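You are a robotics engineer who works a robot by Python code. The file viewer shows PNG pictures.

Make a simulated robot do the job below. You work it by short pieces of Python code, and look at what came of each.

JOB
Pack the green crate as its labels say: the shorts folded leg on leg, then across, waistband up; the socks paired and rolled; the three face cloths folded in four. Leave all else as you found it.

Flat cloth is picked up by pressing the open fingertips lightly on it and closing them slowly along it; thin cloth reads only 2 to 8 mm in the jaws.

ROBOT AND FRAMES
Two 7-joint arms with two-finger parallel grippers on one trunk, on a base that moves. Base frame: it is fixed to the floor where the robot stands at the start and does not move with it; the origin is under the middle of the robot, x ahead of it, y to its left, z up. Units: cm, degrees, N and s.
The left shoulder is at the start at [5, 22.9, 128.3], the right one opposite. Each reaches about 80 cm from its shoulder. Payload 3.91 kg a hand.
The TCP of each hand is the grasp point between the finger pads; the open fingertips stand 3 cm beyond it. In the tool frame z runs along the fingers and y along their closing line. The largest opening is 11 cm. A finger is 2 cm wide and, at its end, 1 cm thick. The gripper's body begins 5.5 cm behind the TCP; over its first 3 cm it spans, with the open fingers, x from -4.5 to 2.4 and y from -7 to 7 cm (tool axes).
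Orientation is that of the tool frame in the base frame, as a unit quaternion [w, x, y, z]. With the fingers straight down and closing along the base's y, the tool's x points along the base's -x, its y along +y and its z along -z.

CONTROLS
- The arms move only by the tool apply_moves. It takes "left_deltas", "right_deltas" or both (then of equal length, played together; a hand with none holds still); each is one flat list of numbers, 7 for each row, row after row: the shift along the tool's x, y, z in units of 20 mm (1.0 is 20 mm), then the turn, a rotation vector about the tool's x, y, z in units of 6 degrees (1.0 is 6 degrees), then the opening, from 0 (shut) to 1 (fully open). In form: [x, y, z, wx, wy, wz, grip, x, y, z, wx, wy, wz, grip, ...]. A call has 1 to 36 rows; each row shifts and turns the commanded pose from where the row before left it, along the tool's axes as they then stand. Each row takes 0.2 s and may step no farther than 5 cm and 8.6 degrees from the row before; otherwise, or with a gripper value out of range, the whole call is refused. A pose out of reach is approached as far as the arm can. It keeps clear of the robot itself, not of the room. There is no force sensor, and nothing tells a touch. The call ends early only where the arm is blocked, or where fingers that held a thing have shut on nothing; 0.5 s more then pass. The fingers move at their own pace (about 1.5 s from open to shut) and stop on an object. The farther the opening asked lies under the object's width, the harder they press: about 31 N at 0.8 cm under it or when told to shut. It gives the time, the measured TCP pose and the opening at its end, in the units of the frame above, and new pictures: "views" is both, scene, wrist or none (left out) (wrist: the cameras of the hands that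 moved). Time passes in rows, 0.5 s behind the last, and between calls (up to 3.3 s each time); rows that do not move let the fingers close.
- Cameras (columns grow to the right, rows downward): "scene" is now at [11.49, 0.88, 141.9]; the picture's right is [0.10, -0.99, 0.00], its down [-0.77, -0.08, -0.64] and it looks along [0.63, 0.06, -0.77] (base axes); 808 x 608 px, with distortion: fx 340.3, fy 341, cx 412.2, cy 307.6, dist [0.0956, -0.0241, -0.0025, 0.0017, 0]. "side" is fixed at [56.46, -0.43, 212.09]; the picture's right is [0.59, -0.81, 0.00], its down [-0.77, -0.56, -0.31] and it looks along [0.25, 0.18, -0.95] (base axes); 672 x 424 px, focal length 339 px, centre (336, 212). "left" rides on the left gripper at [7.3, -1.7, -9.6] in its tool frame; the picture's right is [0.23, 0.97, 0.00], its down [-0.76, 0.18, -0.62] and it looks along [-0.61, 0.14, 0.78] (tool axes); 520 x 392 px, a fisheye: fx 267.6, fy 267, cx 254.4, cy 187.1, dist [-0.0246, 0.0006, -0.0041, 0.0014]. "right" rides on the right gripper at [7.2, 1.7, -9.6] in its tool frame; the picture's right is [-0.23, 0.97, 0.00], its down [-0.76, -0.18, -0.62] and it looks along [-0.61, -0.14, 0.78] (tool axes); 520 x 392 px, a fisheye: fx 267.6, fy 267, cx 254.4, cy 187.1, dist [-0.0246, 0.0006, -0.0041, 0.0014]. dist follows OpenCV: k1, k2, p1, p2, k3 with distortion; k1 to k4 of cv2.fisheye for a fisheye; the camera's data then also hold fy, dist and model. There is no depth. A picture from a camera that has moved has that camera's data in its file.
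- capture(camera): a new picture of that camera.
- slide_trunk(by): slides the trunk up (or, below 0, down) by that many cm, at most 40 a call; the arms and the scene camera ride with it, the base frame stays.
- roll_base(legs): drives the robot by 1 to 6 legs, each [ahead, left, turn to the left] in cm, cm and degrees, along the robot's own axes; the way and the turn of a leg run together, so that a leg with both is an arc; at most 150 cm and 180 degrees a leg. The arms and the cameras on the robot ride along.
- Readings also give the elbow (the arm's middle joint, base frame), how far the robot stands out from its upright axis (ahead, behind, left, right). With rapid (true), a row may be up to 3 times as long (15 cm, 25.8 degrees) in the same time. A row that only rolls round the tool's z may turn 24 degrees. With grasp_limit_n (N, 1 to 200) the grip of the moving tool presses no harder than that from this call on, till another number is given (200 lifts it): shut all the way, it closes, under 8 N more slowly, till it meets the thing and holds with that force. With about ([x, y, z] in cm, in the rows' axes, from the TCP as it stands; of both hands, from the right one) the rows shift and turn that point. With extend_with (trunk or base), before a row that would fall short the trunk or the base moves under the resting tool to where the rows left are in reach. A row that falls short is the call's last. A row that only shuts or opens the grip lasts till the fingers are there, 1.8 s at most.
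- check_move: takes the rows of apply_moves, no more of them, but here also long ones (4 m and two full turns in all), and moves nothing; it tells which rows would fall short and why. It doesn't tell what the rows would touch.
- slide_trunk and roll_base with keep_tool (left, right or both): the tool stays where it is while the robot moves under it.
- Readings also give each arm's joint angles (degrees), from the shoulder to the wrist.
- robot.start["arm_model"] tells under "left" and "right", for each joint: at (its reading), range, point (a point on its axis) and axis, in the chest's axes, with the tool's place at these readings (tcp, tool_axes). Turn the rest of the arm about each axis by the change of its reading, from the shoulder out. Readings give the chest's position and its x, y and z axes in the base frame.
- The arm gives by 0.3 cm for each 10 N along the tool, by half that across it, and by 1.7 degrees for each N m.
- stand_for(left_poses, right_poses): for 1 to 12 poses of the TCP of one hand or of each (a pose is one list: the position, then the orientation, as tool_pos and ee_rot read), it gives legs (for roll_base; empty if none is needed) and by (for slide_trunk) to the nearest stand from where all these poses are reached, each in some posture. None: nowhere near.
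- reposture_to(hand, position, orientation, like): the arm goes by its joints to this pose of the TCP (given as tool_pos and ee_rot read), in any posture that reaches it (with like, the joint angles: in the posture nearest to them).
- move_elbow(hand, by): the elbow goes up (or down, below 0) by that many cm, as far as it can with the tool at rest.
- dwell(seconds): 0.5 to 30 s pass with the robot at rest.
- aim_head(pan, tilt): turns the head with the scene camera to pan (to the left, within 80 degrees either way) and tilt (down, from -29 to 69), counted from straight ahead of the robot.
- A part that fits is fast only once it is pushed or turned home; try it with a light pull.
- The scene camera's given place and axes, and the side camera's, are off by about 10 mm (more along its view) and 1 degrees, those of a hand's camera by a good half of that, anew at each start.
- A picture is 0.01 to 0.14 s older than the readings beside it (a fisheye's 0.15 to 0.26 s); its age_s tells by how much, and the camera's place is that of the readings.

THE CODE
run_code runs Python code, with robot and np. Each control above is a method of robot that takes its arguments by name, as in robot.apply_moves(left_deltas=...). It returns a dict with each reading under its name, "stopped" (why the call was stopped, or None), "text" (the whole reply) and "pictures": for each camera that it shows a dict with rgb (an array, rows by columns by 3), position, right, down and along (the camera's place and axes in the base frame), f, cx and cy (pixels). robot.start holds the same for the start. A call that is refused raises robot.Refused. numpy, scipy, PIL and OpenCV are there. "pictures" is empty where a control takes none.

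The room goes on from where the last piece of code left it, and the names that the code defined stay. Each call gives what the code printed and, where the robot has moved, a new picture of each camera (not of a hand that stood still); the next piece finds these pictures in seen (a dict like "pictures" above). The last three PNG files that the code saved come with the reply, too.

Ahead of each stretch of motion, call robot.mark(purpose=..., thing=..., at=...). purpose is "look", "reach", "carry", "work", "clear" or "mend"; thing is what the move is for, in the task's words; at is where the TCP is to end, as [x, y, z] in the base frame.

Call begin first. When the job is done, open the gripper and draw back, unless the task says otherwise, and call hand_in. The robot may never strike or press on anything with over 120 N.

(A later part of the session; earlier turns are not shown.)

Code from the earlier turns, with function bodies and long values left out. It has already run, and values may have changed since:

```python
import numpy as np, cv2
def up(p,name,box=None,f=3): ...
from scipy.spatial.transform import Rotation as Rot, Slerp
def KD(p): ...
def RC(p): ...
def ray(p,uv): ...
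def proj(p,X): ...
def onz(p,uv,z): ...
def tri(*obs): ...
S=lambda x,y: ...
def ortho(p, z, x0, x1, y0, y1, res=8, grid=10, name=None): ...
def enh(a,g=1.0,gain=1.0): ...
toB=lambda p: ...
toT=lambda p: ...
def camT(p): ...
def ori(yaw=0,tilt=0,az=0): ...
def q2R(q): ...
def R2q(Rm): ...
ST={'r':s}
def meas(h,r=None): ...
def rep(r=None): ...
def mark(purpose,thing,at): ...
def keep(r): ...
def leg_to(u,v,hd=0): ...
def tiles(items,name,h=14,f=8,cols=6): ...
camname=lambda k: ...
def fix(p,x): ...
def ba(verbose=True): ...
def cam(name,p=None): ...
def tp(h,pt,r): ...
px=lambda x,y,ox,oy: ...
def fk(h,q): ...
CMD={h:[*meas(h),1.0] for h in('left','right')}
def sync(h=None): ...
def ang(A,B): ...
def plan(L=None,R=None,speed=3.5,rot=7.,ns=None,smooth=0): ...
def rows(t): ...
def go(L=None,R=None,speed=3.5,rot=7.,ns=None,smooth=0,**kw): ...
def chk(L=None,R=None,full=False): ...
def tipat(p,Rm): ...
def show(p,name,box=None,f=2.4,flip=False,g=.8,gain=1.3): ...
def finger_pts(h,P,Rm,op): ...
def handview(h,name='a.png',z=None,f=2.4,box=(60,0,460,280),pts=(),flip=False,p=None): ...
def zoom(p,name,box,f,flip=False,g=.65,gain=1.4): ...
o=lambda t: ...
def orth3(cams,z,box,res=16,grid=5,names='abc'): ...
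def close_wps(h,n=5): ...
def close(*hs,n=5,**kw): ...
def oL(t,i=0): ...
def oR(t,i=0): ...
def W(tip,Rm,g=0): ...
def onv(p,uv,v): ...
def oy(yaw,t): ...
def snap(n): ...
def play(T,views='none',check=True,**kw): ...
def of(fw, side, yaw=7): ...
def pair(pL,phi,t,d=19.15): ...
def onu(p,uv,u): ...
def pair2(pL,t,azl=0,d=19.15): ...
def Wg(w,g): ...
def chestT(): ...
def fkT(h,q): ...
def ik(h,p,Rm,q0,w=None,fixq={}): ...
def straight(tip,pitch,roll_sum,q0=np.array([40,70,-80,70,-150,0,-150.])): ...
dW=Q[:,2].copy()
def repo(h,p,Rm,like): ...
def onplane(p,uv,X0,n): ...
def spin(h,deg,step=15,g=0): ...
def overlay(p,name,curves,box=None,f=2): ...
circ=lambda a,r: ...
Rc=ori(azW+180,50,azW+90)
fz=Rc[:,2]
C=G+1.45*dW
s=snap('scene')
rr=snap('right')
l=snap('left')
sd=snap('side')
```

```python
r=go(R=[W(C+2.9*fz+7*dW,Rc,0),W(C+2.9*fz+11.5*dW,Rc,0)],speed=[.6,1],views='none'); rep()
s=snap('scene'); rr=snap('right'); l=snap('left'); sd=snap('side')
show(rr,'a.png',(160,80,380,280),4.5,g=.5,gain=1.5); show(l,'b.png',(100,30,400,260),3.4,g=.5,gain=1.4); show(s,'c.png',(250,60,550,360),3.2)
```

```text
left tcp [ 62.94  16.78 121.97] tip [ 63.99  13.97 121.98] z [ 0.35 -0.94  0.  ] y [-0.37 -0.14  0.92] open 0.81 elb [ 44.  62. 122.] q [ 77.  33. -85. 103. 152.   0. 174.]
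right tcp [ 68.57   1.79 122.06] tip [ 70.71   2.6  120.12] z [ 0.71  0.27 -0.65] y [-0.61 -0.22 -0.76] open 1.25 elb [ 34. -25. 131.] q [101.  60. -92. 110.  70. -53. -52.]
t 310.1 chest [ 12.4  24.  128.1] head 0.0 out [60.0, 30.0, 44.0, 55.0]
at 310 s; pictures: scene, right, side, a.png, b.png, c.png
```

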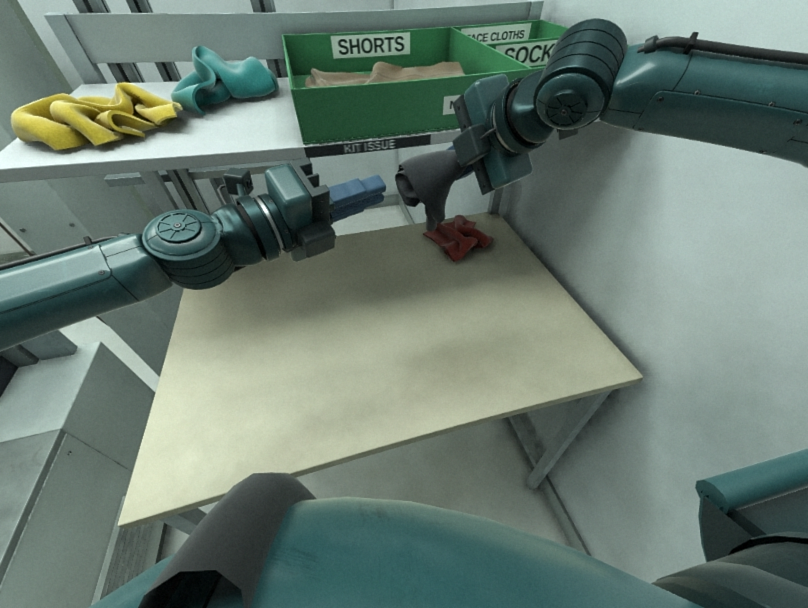

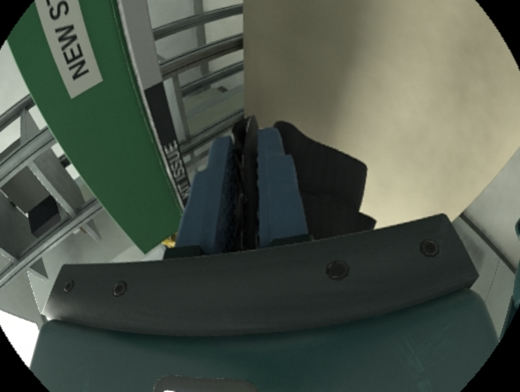

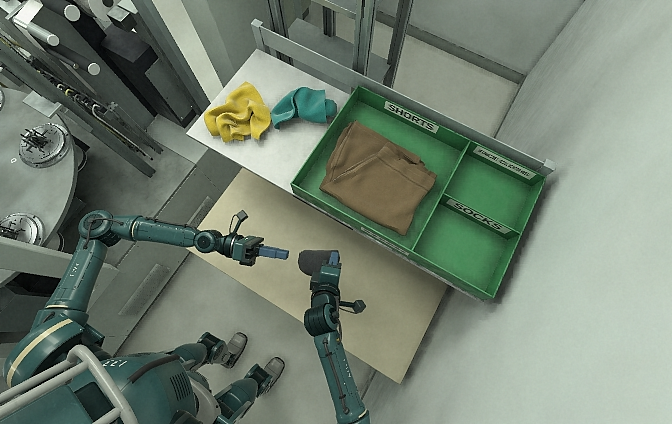

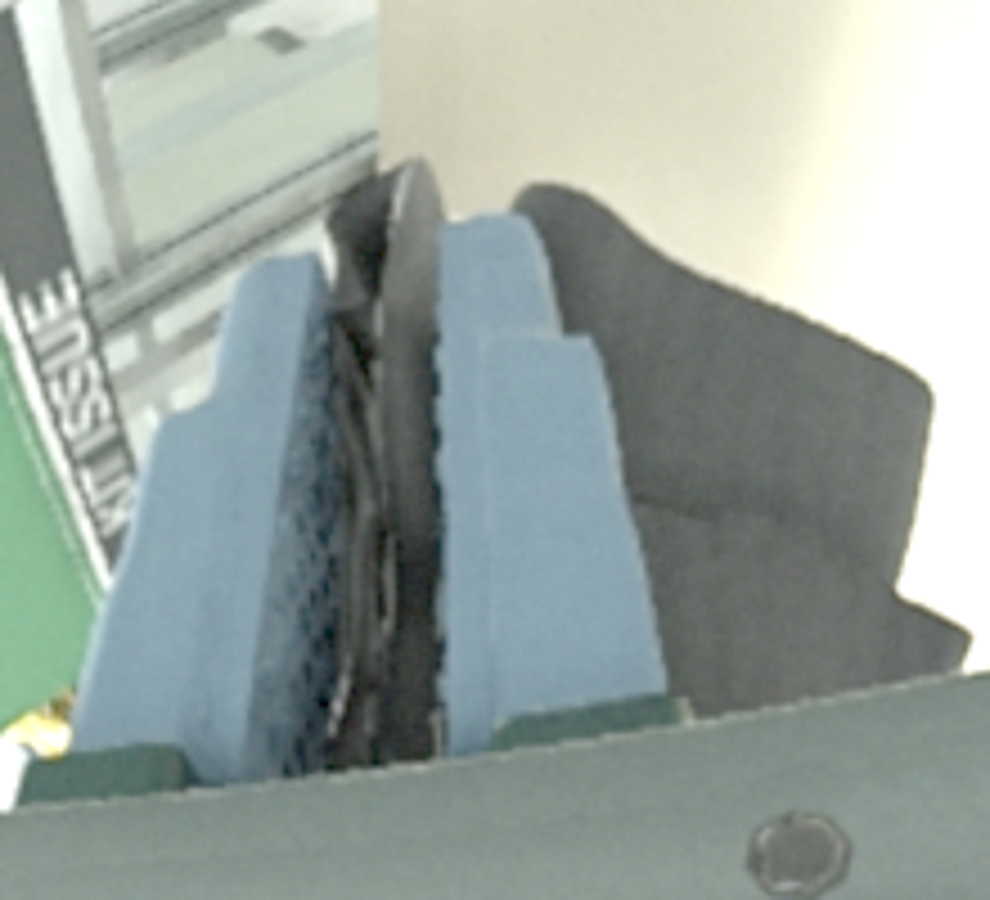

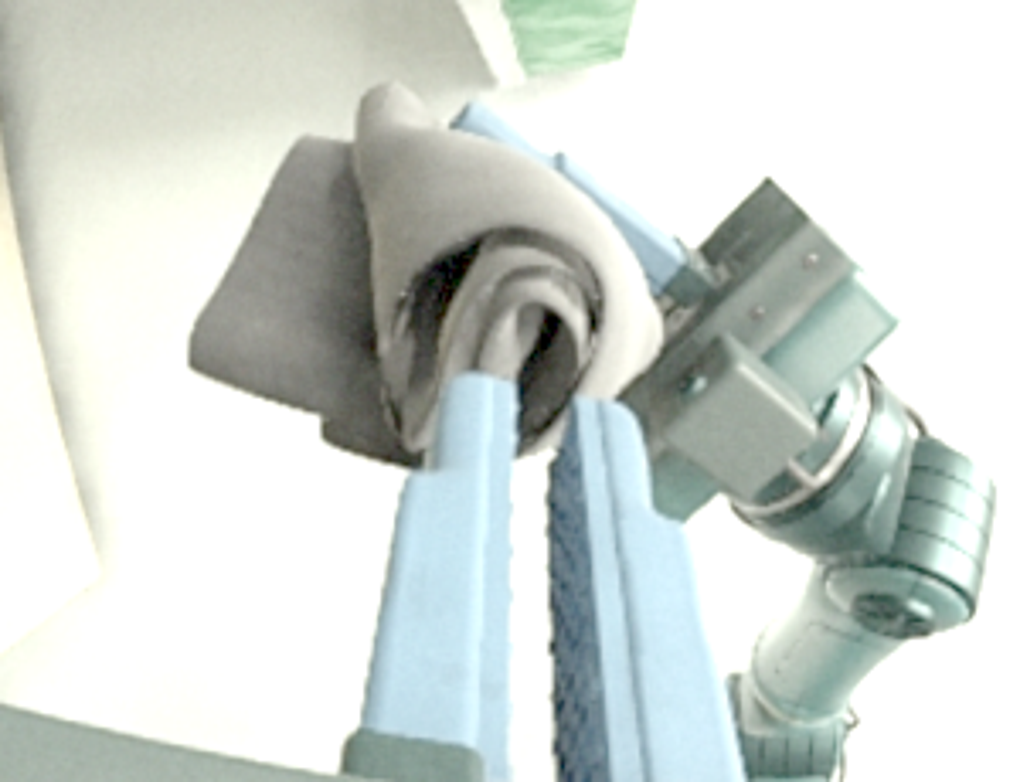

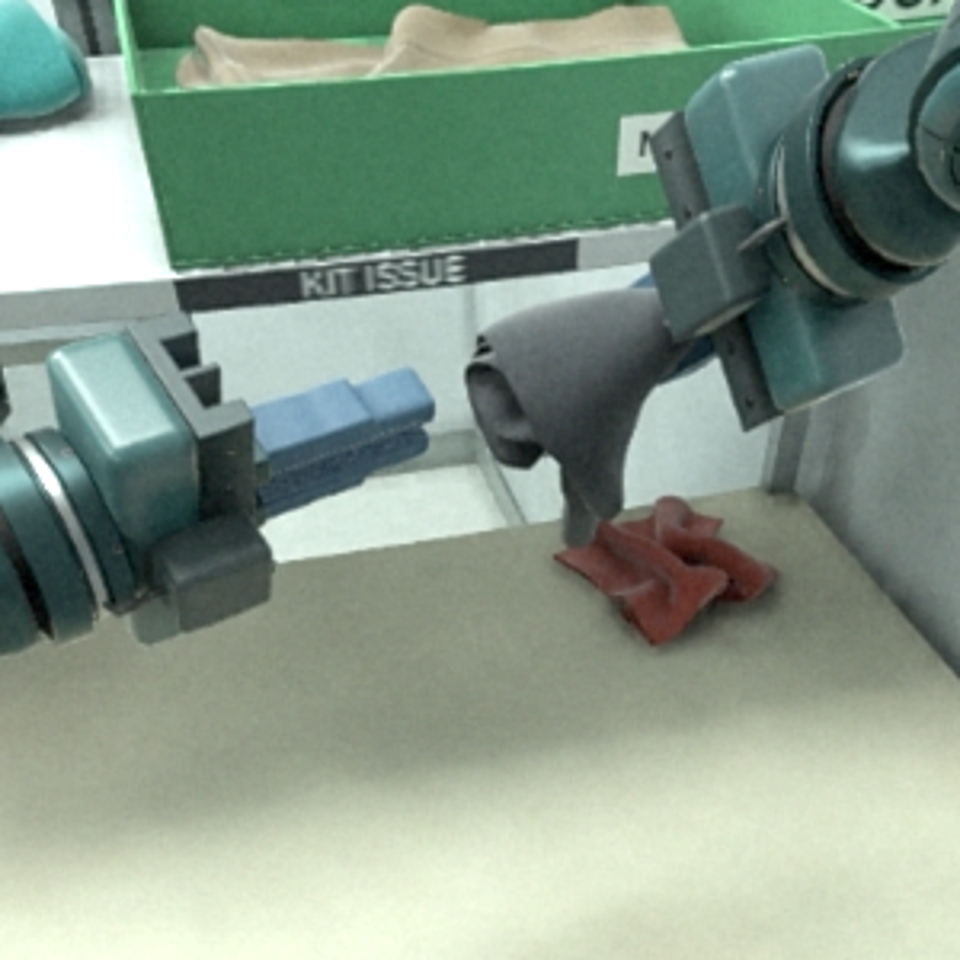

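```python
Rz=lambda a:Rot.from_euler('z',a,degrees=True).as_matrix()
RL0=CMD['left'][1]
RLw=ori(-70,80,-70)   # level, camera below
print(RLw.round(2))
Lw=[([59,22,119],RL0@Rz(85),.2),([56,27,114],RL0@Rz(170),.3),([54,32,108],RLw,.45)]
print([ang(a[1],b[1]) for a,b in zip(Lw[:-1],Lw[1:])])
Rw=[([68,1,130],Rc,0),([70,-3,139],ori(100,50,10),0),([79,-13,140],oy(90,50),0)]
T=plan(Lw,Rw,speed=3,rot=8.4,smooth=1); print(len(T['left']))
print(ik('right',np.array(Rw[2][0],float),Rw[2][1],np.array(ST['r']['right_joint angles'])))
mark('carry','roll of socks to the SOCKS bay',Rw[2][0])
r=play(T); rep()
s=snap('scene'); show(s,'c.png',(400,0,808,300),2.6)
```

```text
[[-0.06  0.94  0.34]
 [ 0.16  0.34 -0.93]
 [-0.98  0.   -0.17]]
[np.float64(85.0), np.float64(77.33513221660967)]
33
(array([115.,  45., -86.,  61.,  81., -69., -73.]), np.float64(0.0), np.float64(0.0), array([ 39., -19., 138.]))
left tcp [ 53.89  31.95 107.98] tip [ 54.9   29.18 107.47] z [ 0.34 -0.92 -0.17] y [0.94 0.34 0.  ] open 4.84 elb [ 24.  68. 107.] q [ 14.  45. -31. 118. 100. -35. -53.]
right tcp [ 79.01 -13.15 139.97] tip [ 81.31 -13.15 138.04] z [ 0.77  0.   -0.64] y [-0.64  0.   -0.77] open 1.22 elb [ 38. -19. 138.] q [116.  45. -88.  60.  82. -69. -73.]
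t 317.5 chest [ 12.4  24.  128.2] head 0.0 out [70.0, 30.0, 51.0, 49.0]
at 318 s; pictures: scene, right, left, side, c.png
```

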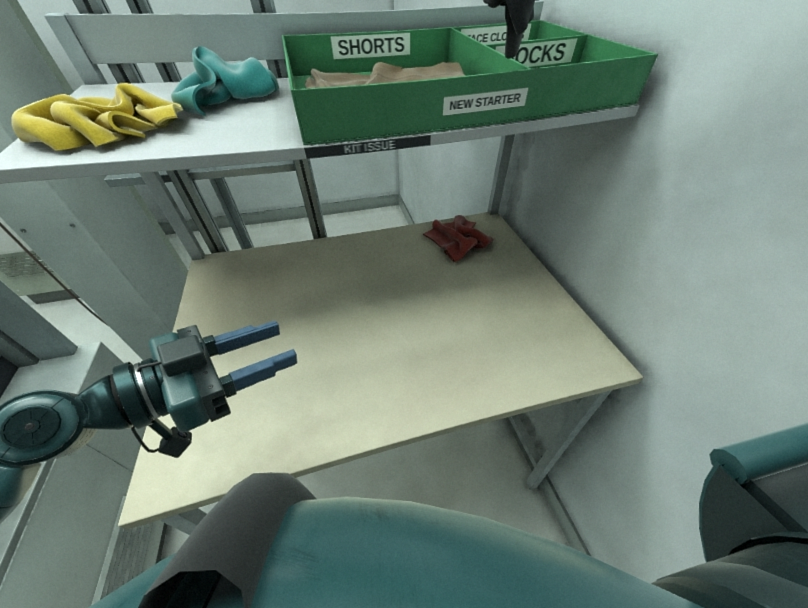

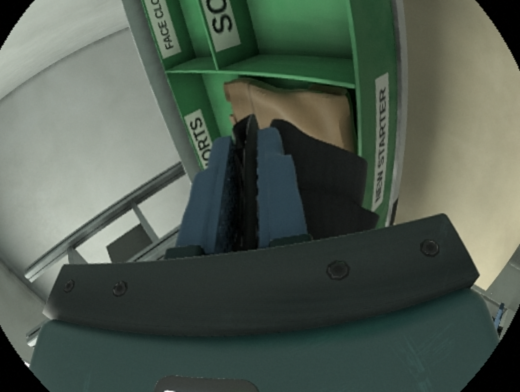

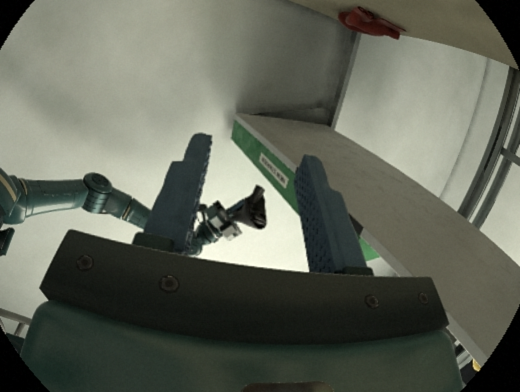

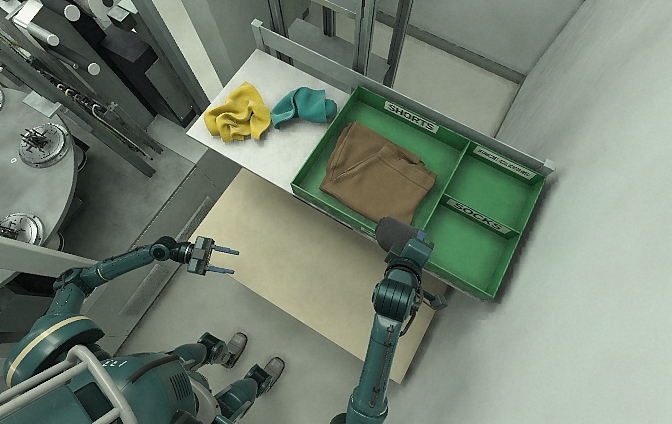

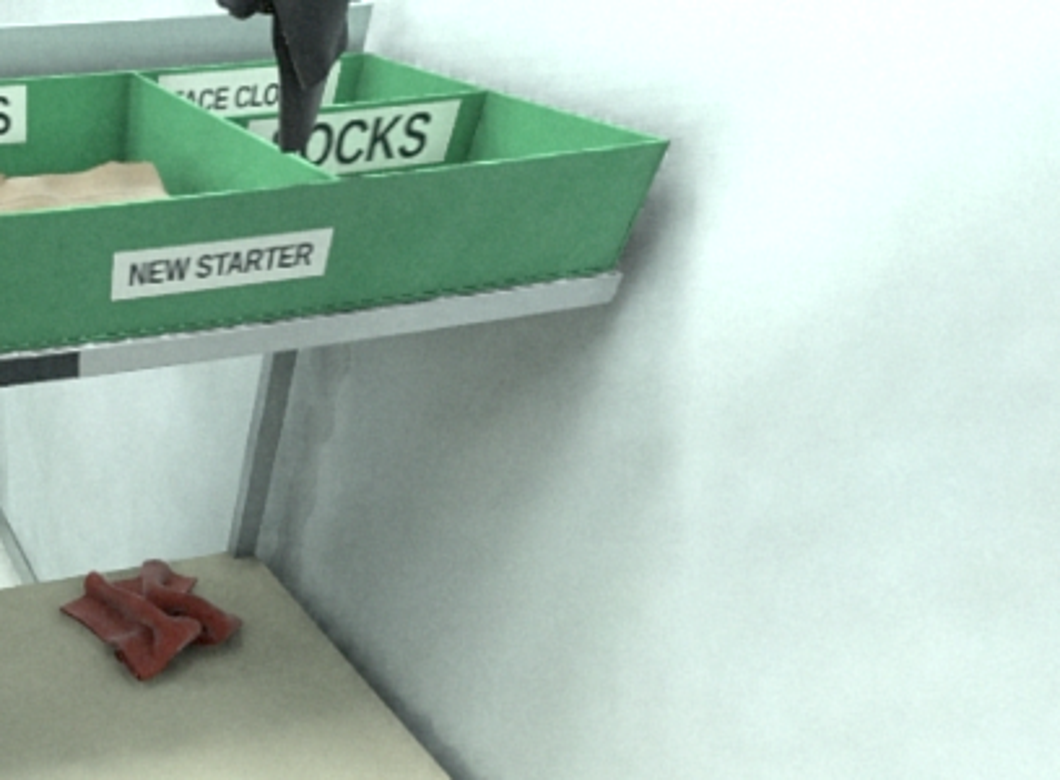

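```python
mark('carry','roll of socks to the SOCKS bay',[95,-21.6,140])
r=keep(robot.roll_base(legs=[leg_to(28.5,15.5,0)])); sync(); rep()
s=snap('scene'); show(s,'a.png',(400,0,808,350),2.6); sd=snap('side'); show(sd,'b.png',(400,150,600,320),5)
print(s['position'])
```

```text
left tcp [ 69.87  23.33 107.99] tip [ 70.87  20.55 107.48] z [ 0.33 -0.93 -0.17] y [ 0.94  0.34 -0.  ] open 4.84 elb [ 40.  60. 107.] q [ 14.  45. -30. 118. 101. -35. -54.]
right tcp [ 94.83 -21.86 140.  ] tip [ 97.12 -21.87 138.07] z [ 0.76 -0.   -0.64] y [-0.64  0.   -0.76] open 1.22 elb [ 54. -28. 139.] q [116.  45. -88.  60.  82. -69. -73.]
t 319.7 chest [ 28.4  15.6 128.2] head -0.3 out [70.0, 30.0, 51.0, 49.0]
[ 39.04  12.11 143.15]
at 320 s; pictures: scene, right, left, side, a.png, b.png
```

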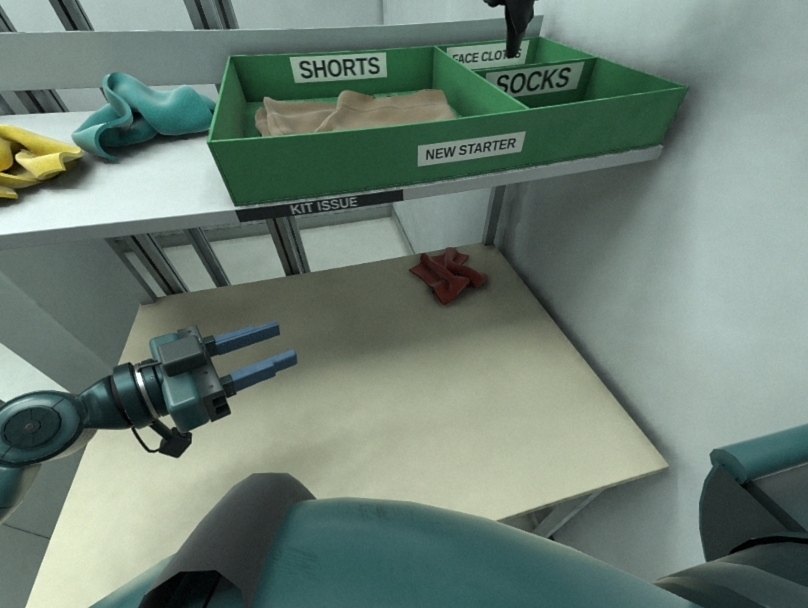

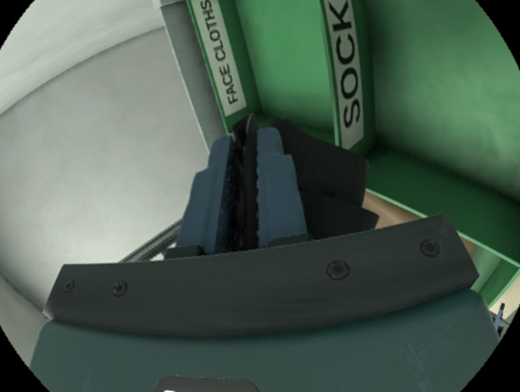

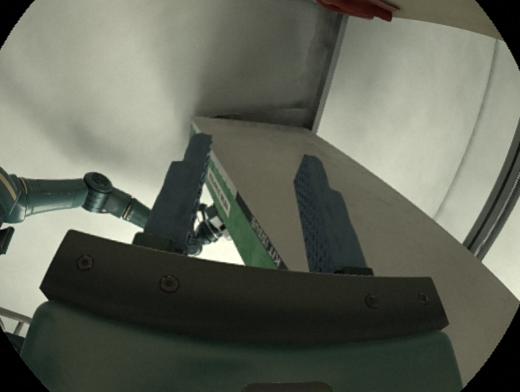

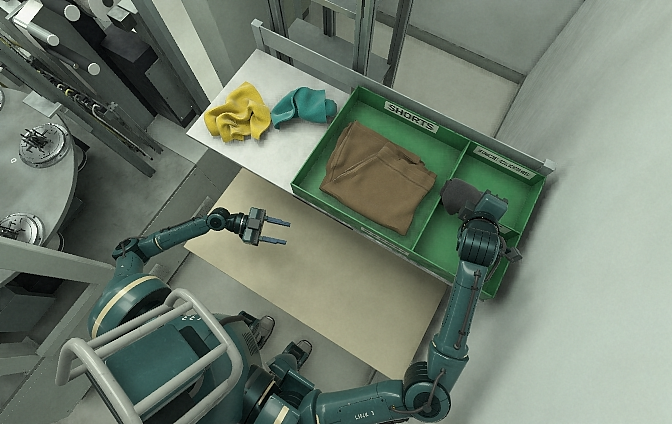

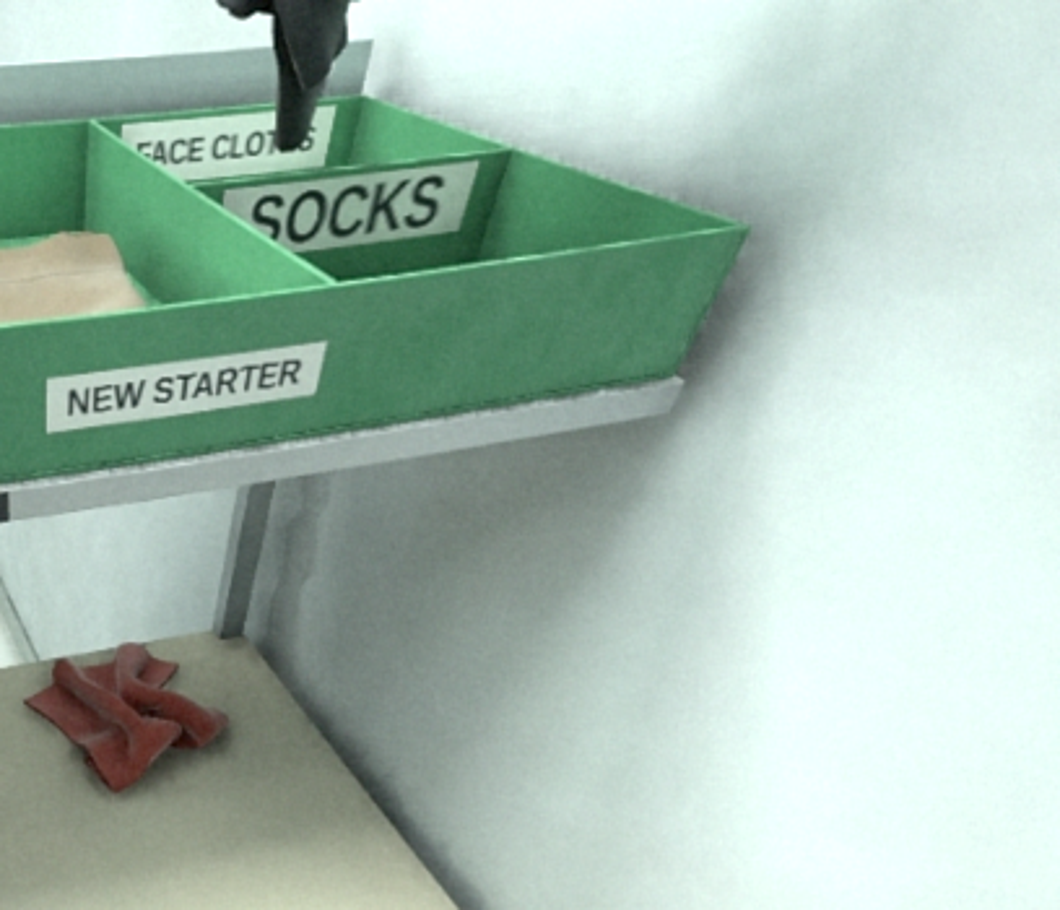

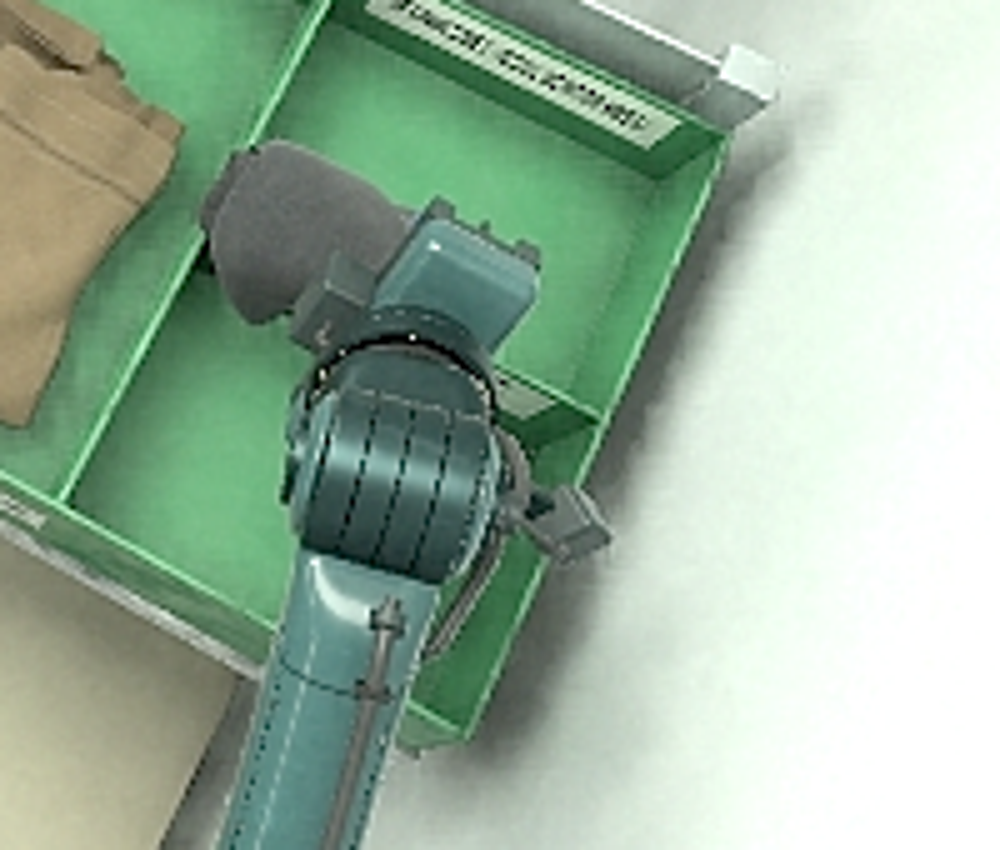

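```python
print('cam corner',onz(sd,(522,256),146.5),'roll end',onz(sd,(440,193),139.5))
Ro=lambda t:ori(77,t,-13)
Rw=[([94.3,-25.3,136],Ro(44),0),([94.2,-25.8,131.8],Ro(37),0),([91.6,-25.4,128.2],Ro(26),0),([90.6,-25.2,126.7],Ro(20),0)]
q0=np.array(ST['r']['right_joint angles'])
for w in Rw: print(ik('right',np.array(w[0],float),w[1],q0), (np.array(w[0])+w[1]@[11,1.7,-9.6]).round(1))
mark('carry','roll of socks into the SOCKS bay',Rw[-1][0])
r=go(R=Rw,speed=[2,1.6,1.1,.8],rot=4,views='none'); rep()
s=snap('scene'); show(s,'a.png',(420,0,720,200),3.5); sd=snap('side'); show(sd,'b.png',(400,150,600,320),5); show(snap('right'),'c.png',f=2,g=.6)
```

```text
cam corner [ 85.65 -31.47 146.5 ] roll end [ 92.84 -12.54 139.5 ]
(array([115.,  45., -92.,  60.,  77., -73., -62.]), np.float64(0.0), np.float64(0.0), array([ 54., -28., 138.])) [ 84.1 -34.2 141.7]
(array([112.,  45., -93.,  57.,  81., -75., -65.]), np.float64(0.0), np.float64(0.0), array([ 55., -28., 137.])) [ 84.8 -34.9 138.4]
(array([111.,  45., -94.,  57.,  86., -83., -65.]), np.float64(0.0), np.float64(0.0), array([ 55., -28., 136.])) [ 83.5 -34.8 136.1]
(array([110.,  44., -94.,  55.,  88., -88., -67.]), np.float64(0.0), np.float64(0.0), array([ 56., -27., 136.])) [ 83.4 -34.8 135.1]
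left tcp [ 69.91  23.3  107.99] tip [ 70.91  20.52 107.48] z [ 0.33 -0.93 -0.17] y [ 0.94  0.34 -0.  ] open 4.84 elb [ 41.  60. 107.] q [ 14.  45. -30. 118. 101. -35. -54.]
right tcp [ 90.66 -25.21 126.71] tip [ 91.67 -25.43 123.89] z [ 0.33 -0.07 -0.94] y [-0.92  0.21 -0.34] open 1.07 elb [ 56. -27. 136.] q [109.  44. -93.  55.  87. -88. -67.]
t 323.9 chest [ 28.4  15.5 128.2] head -0.4 out [66.0, 30.0, 51.0, 49.0]
at 325 s; pictures: scene, right, side, a.png, b.png, c.png
```

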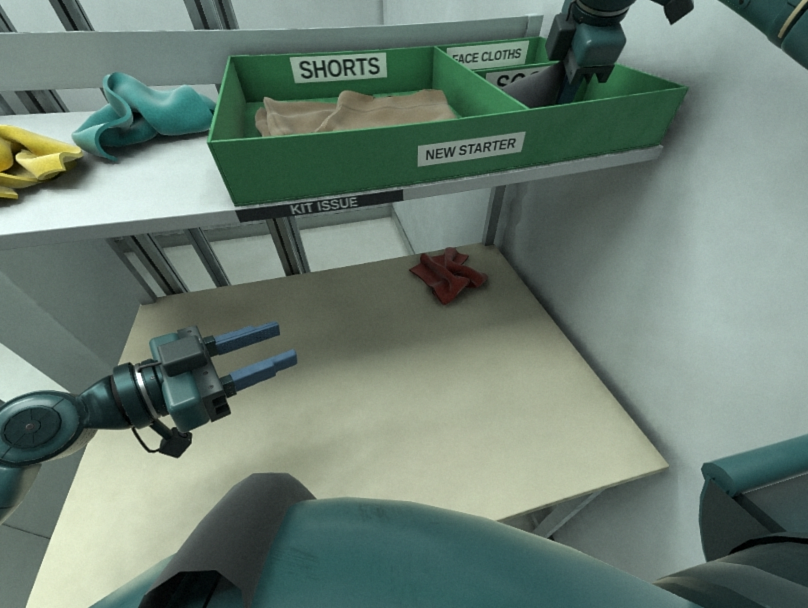

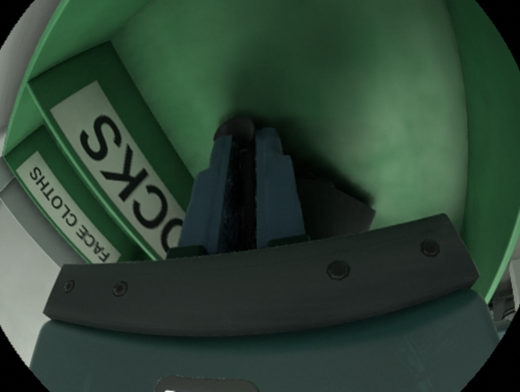

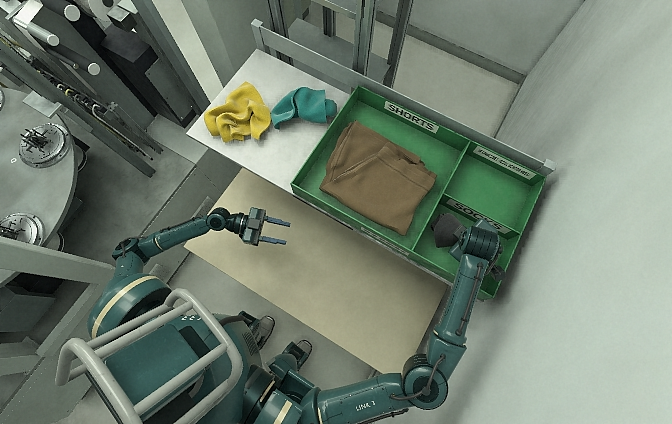

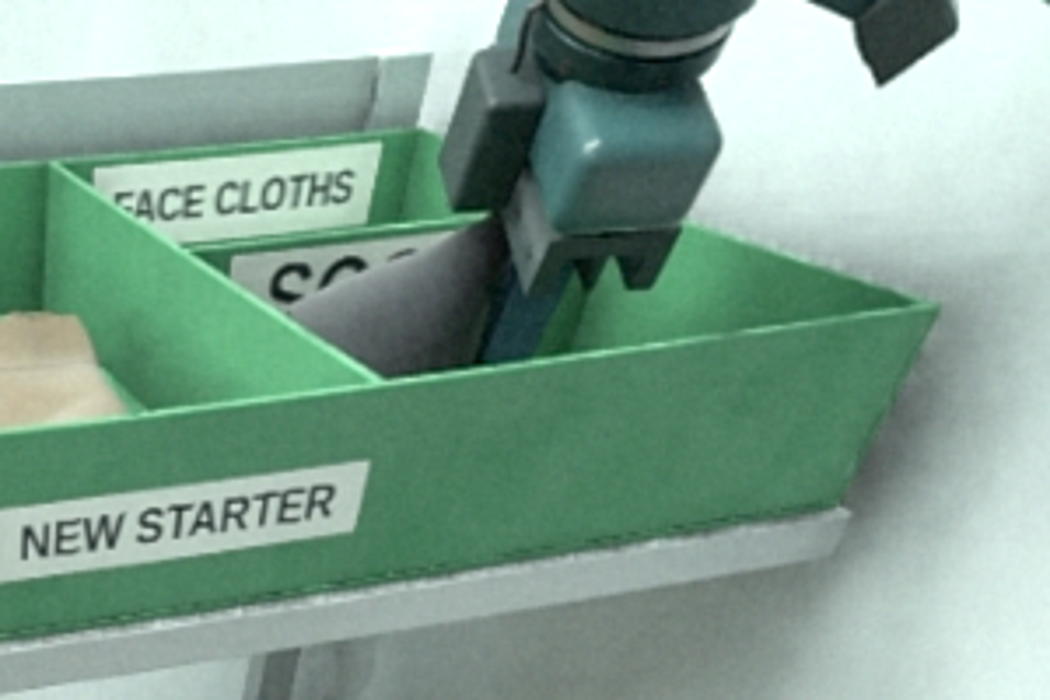

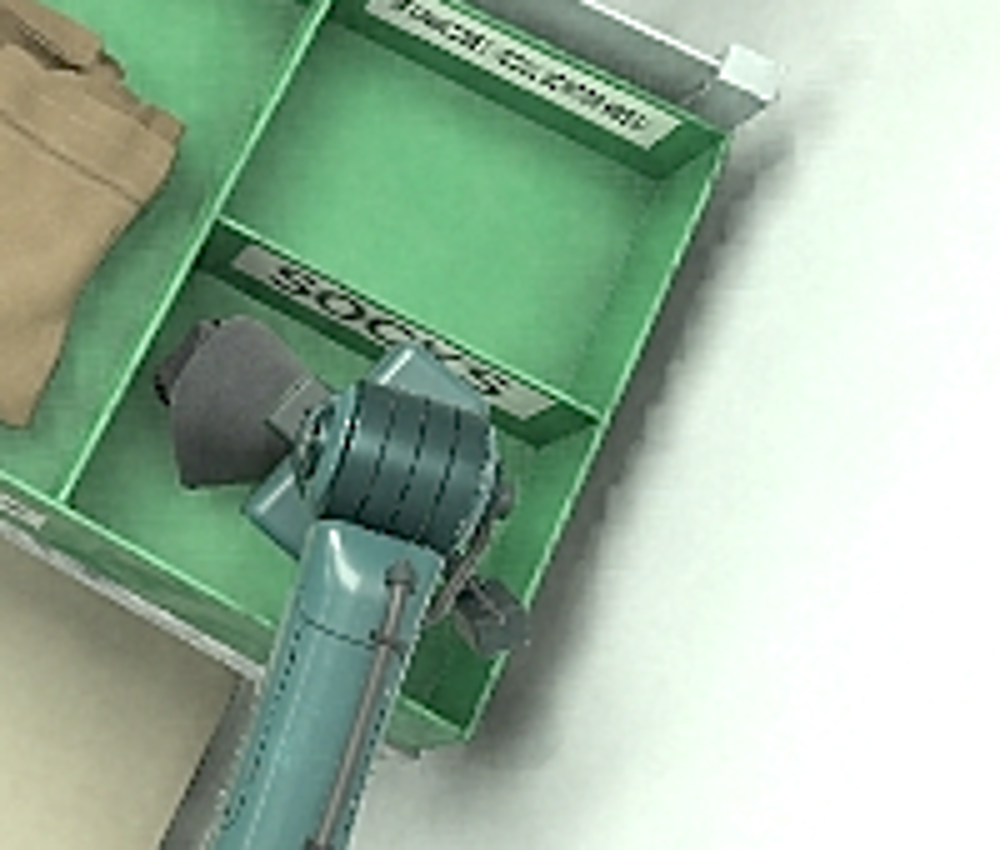

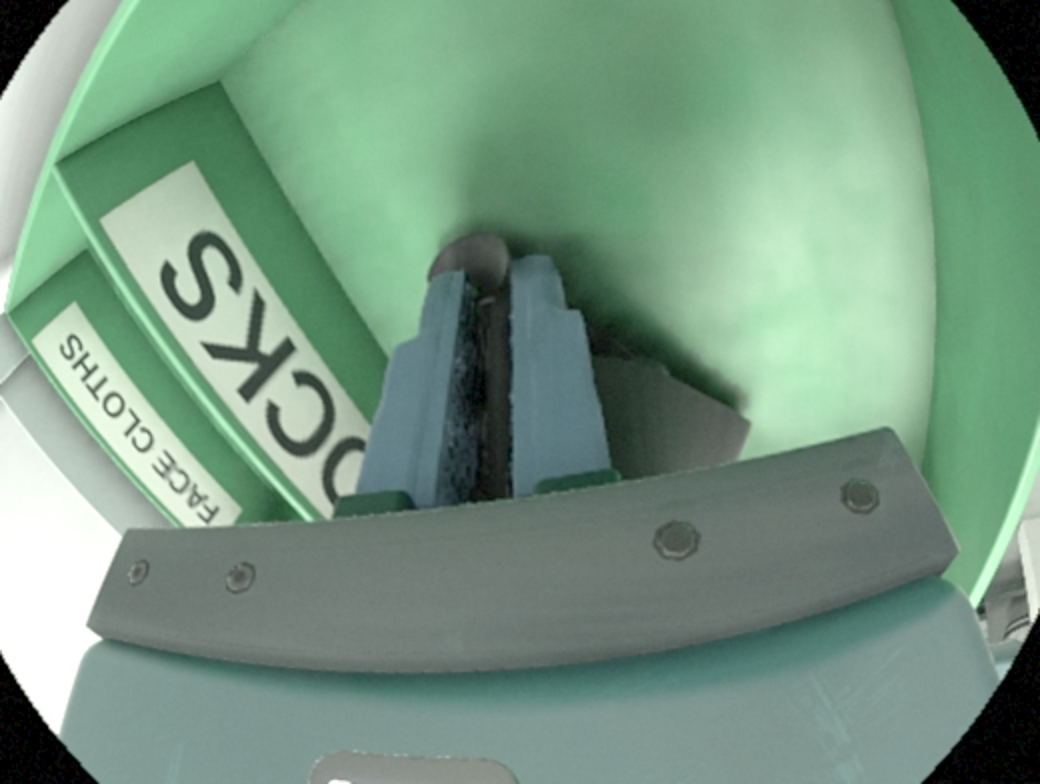

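```python
mark('clear','roll of socks',[88,-24,138])
Rw=[([91.4,-25.4,126.7],Ro(20),.25),([92.8,-25.7,126.8],Ro(20),.55),([92.2,-26.6,130.5],Ro(24),.6),([88,-24,138],Ro(35),.6)]
r=go(R=Rw,speed=[.3,.35,1.2,2.5],views='none',grasp_limit_n=200); rep()
s=snap('scene'); show(s,'a.png',(420,0,720,200),3.5); sd=snap('side'); show(sd,'b.png',(400,150,600,320),5); show(snap('right'),'c.png',f=2,g=.6)
```

```text
left tcp [ 69.92  23.29 107.99] tip [ 70.92  20.51 107.48] z [ 0.33 -0.93 -0.17] y [ 0.94  0.34 -0.  ] open 4.84 elb [ 41.  60. 107.] q [ 14.  45. -30. 118. 101. -35. -54.]
right tcp [ 88.06 -24.07 138.03] tip [ 89.73 -24.47 135.57] z [ 0.56 -0.13 -0.82] y [-0.8   0.19 -0.57] open 6.67 elb [ 52. -29. 139.] q [121.  49. -91.  68.  82. -88. -60.]
t 328.6 chest [ 28.4  15.5 128.2] head -0.3 out [66.0, 30.0, 51.0, 51.0]
at 329 s; pictures: scene, right, side, a.png, b.png, c.png
```

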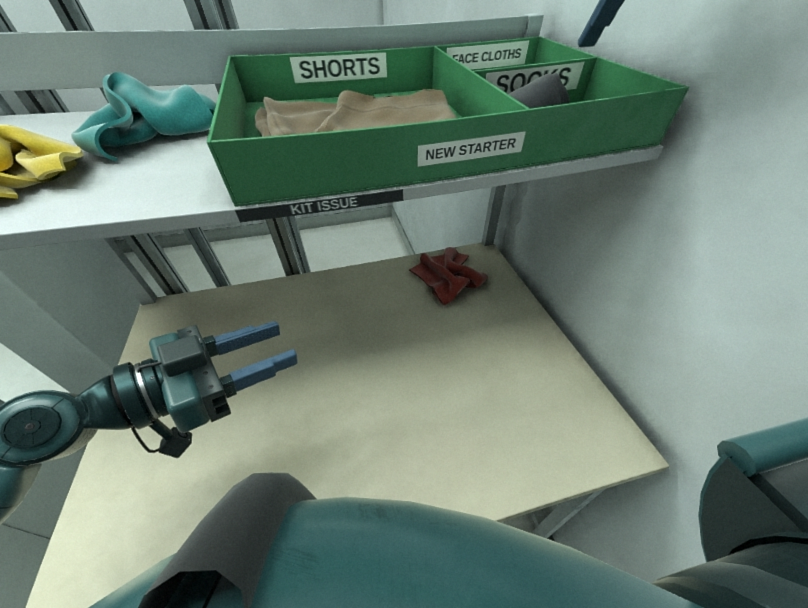

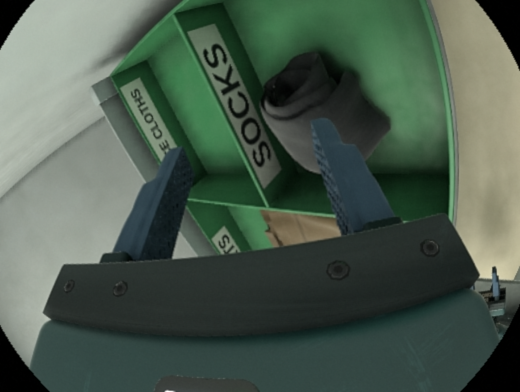

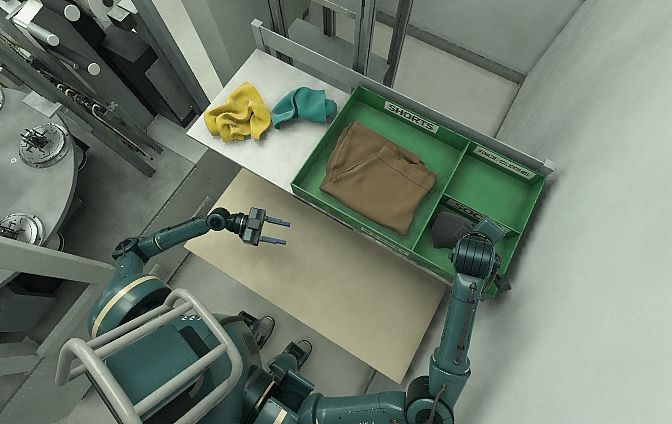

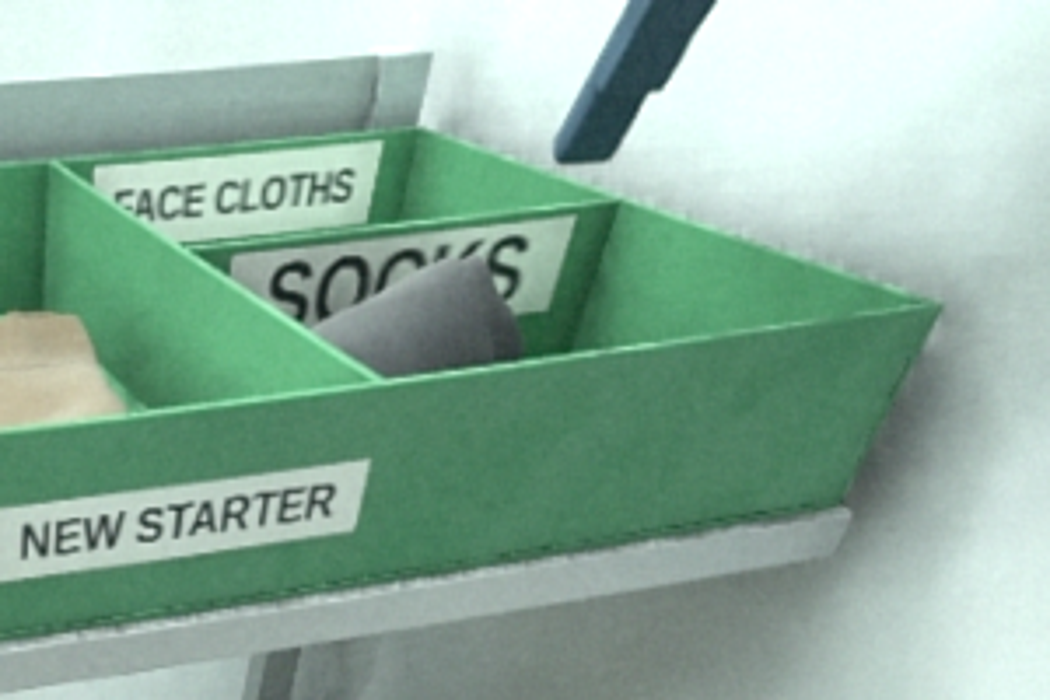

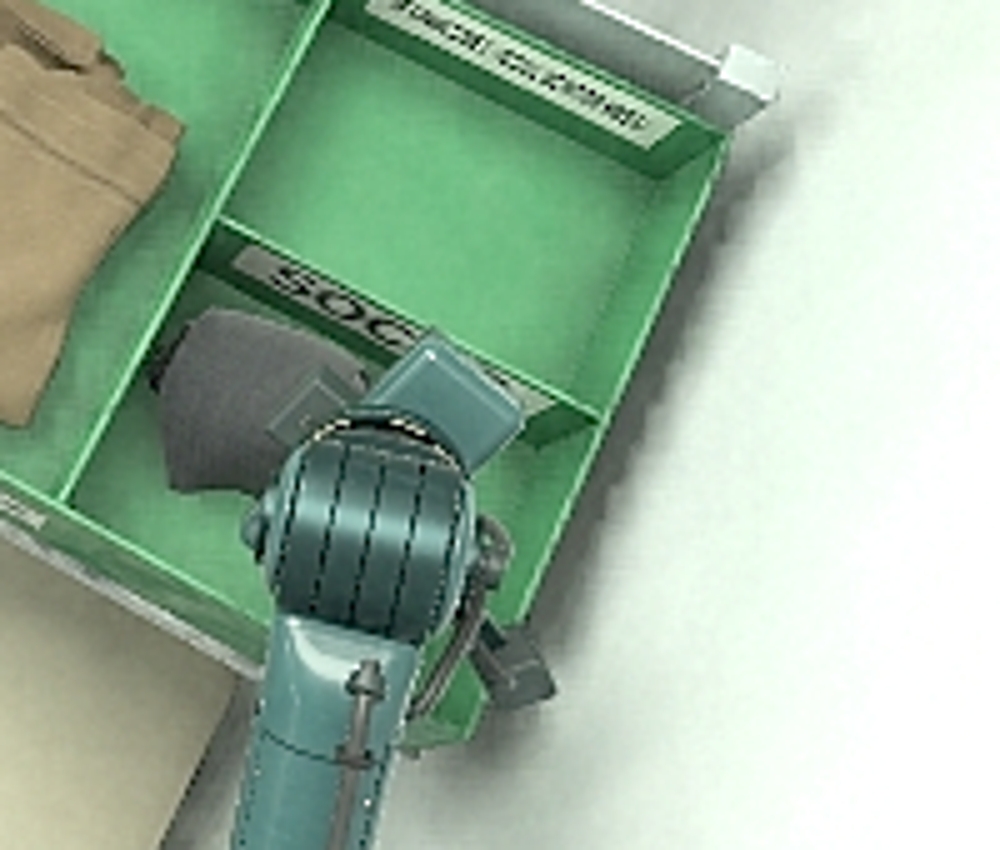

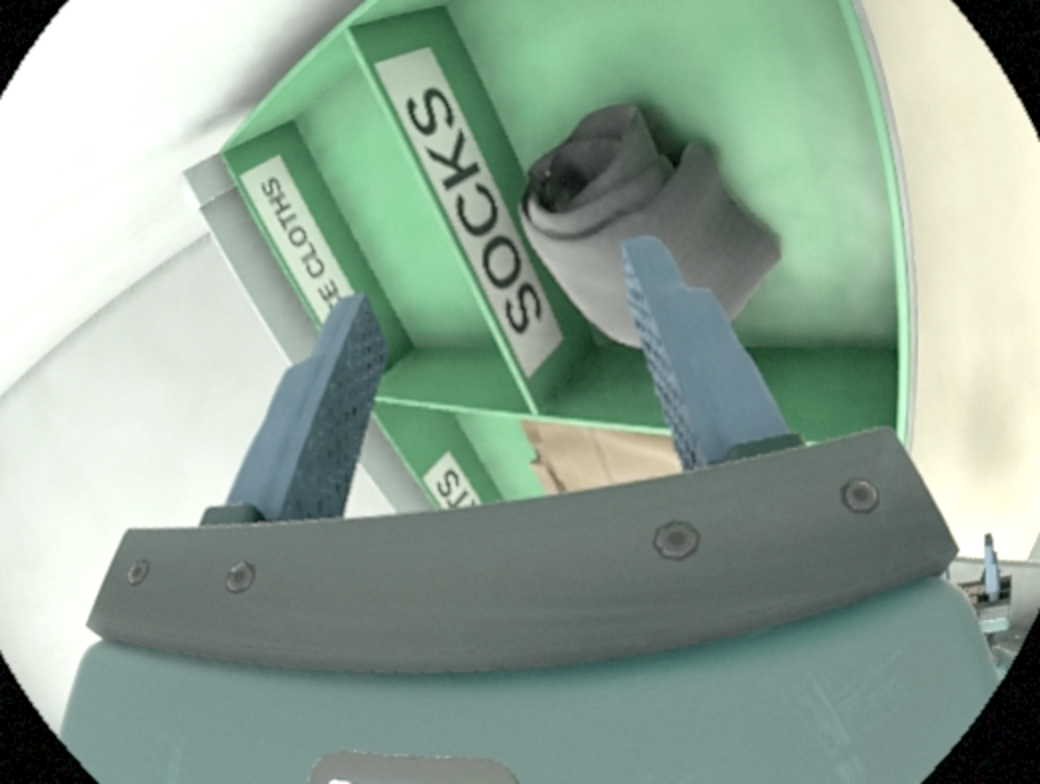

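```python
rr=snap('right'); show(rr,'a.png',(240,30,420,190),6,g=.55,gain=1.5)
s=snap('scene'); mr=zoom(s,'b.png',(395,235,505,315),10,g=.6,gain=1.7)
l=snap('left'); ml=zoom(l,'c.png',(290,0,420,50),8,g=.6,gain=1.7)
```

```text
at 329 s; pictures: a.png, b.png, c.png
```

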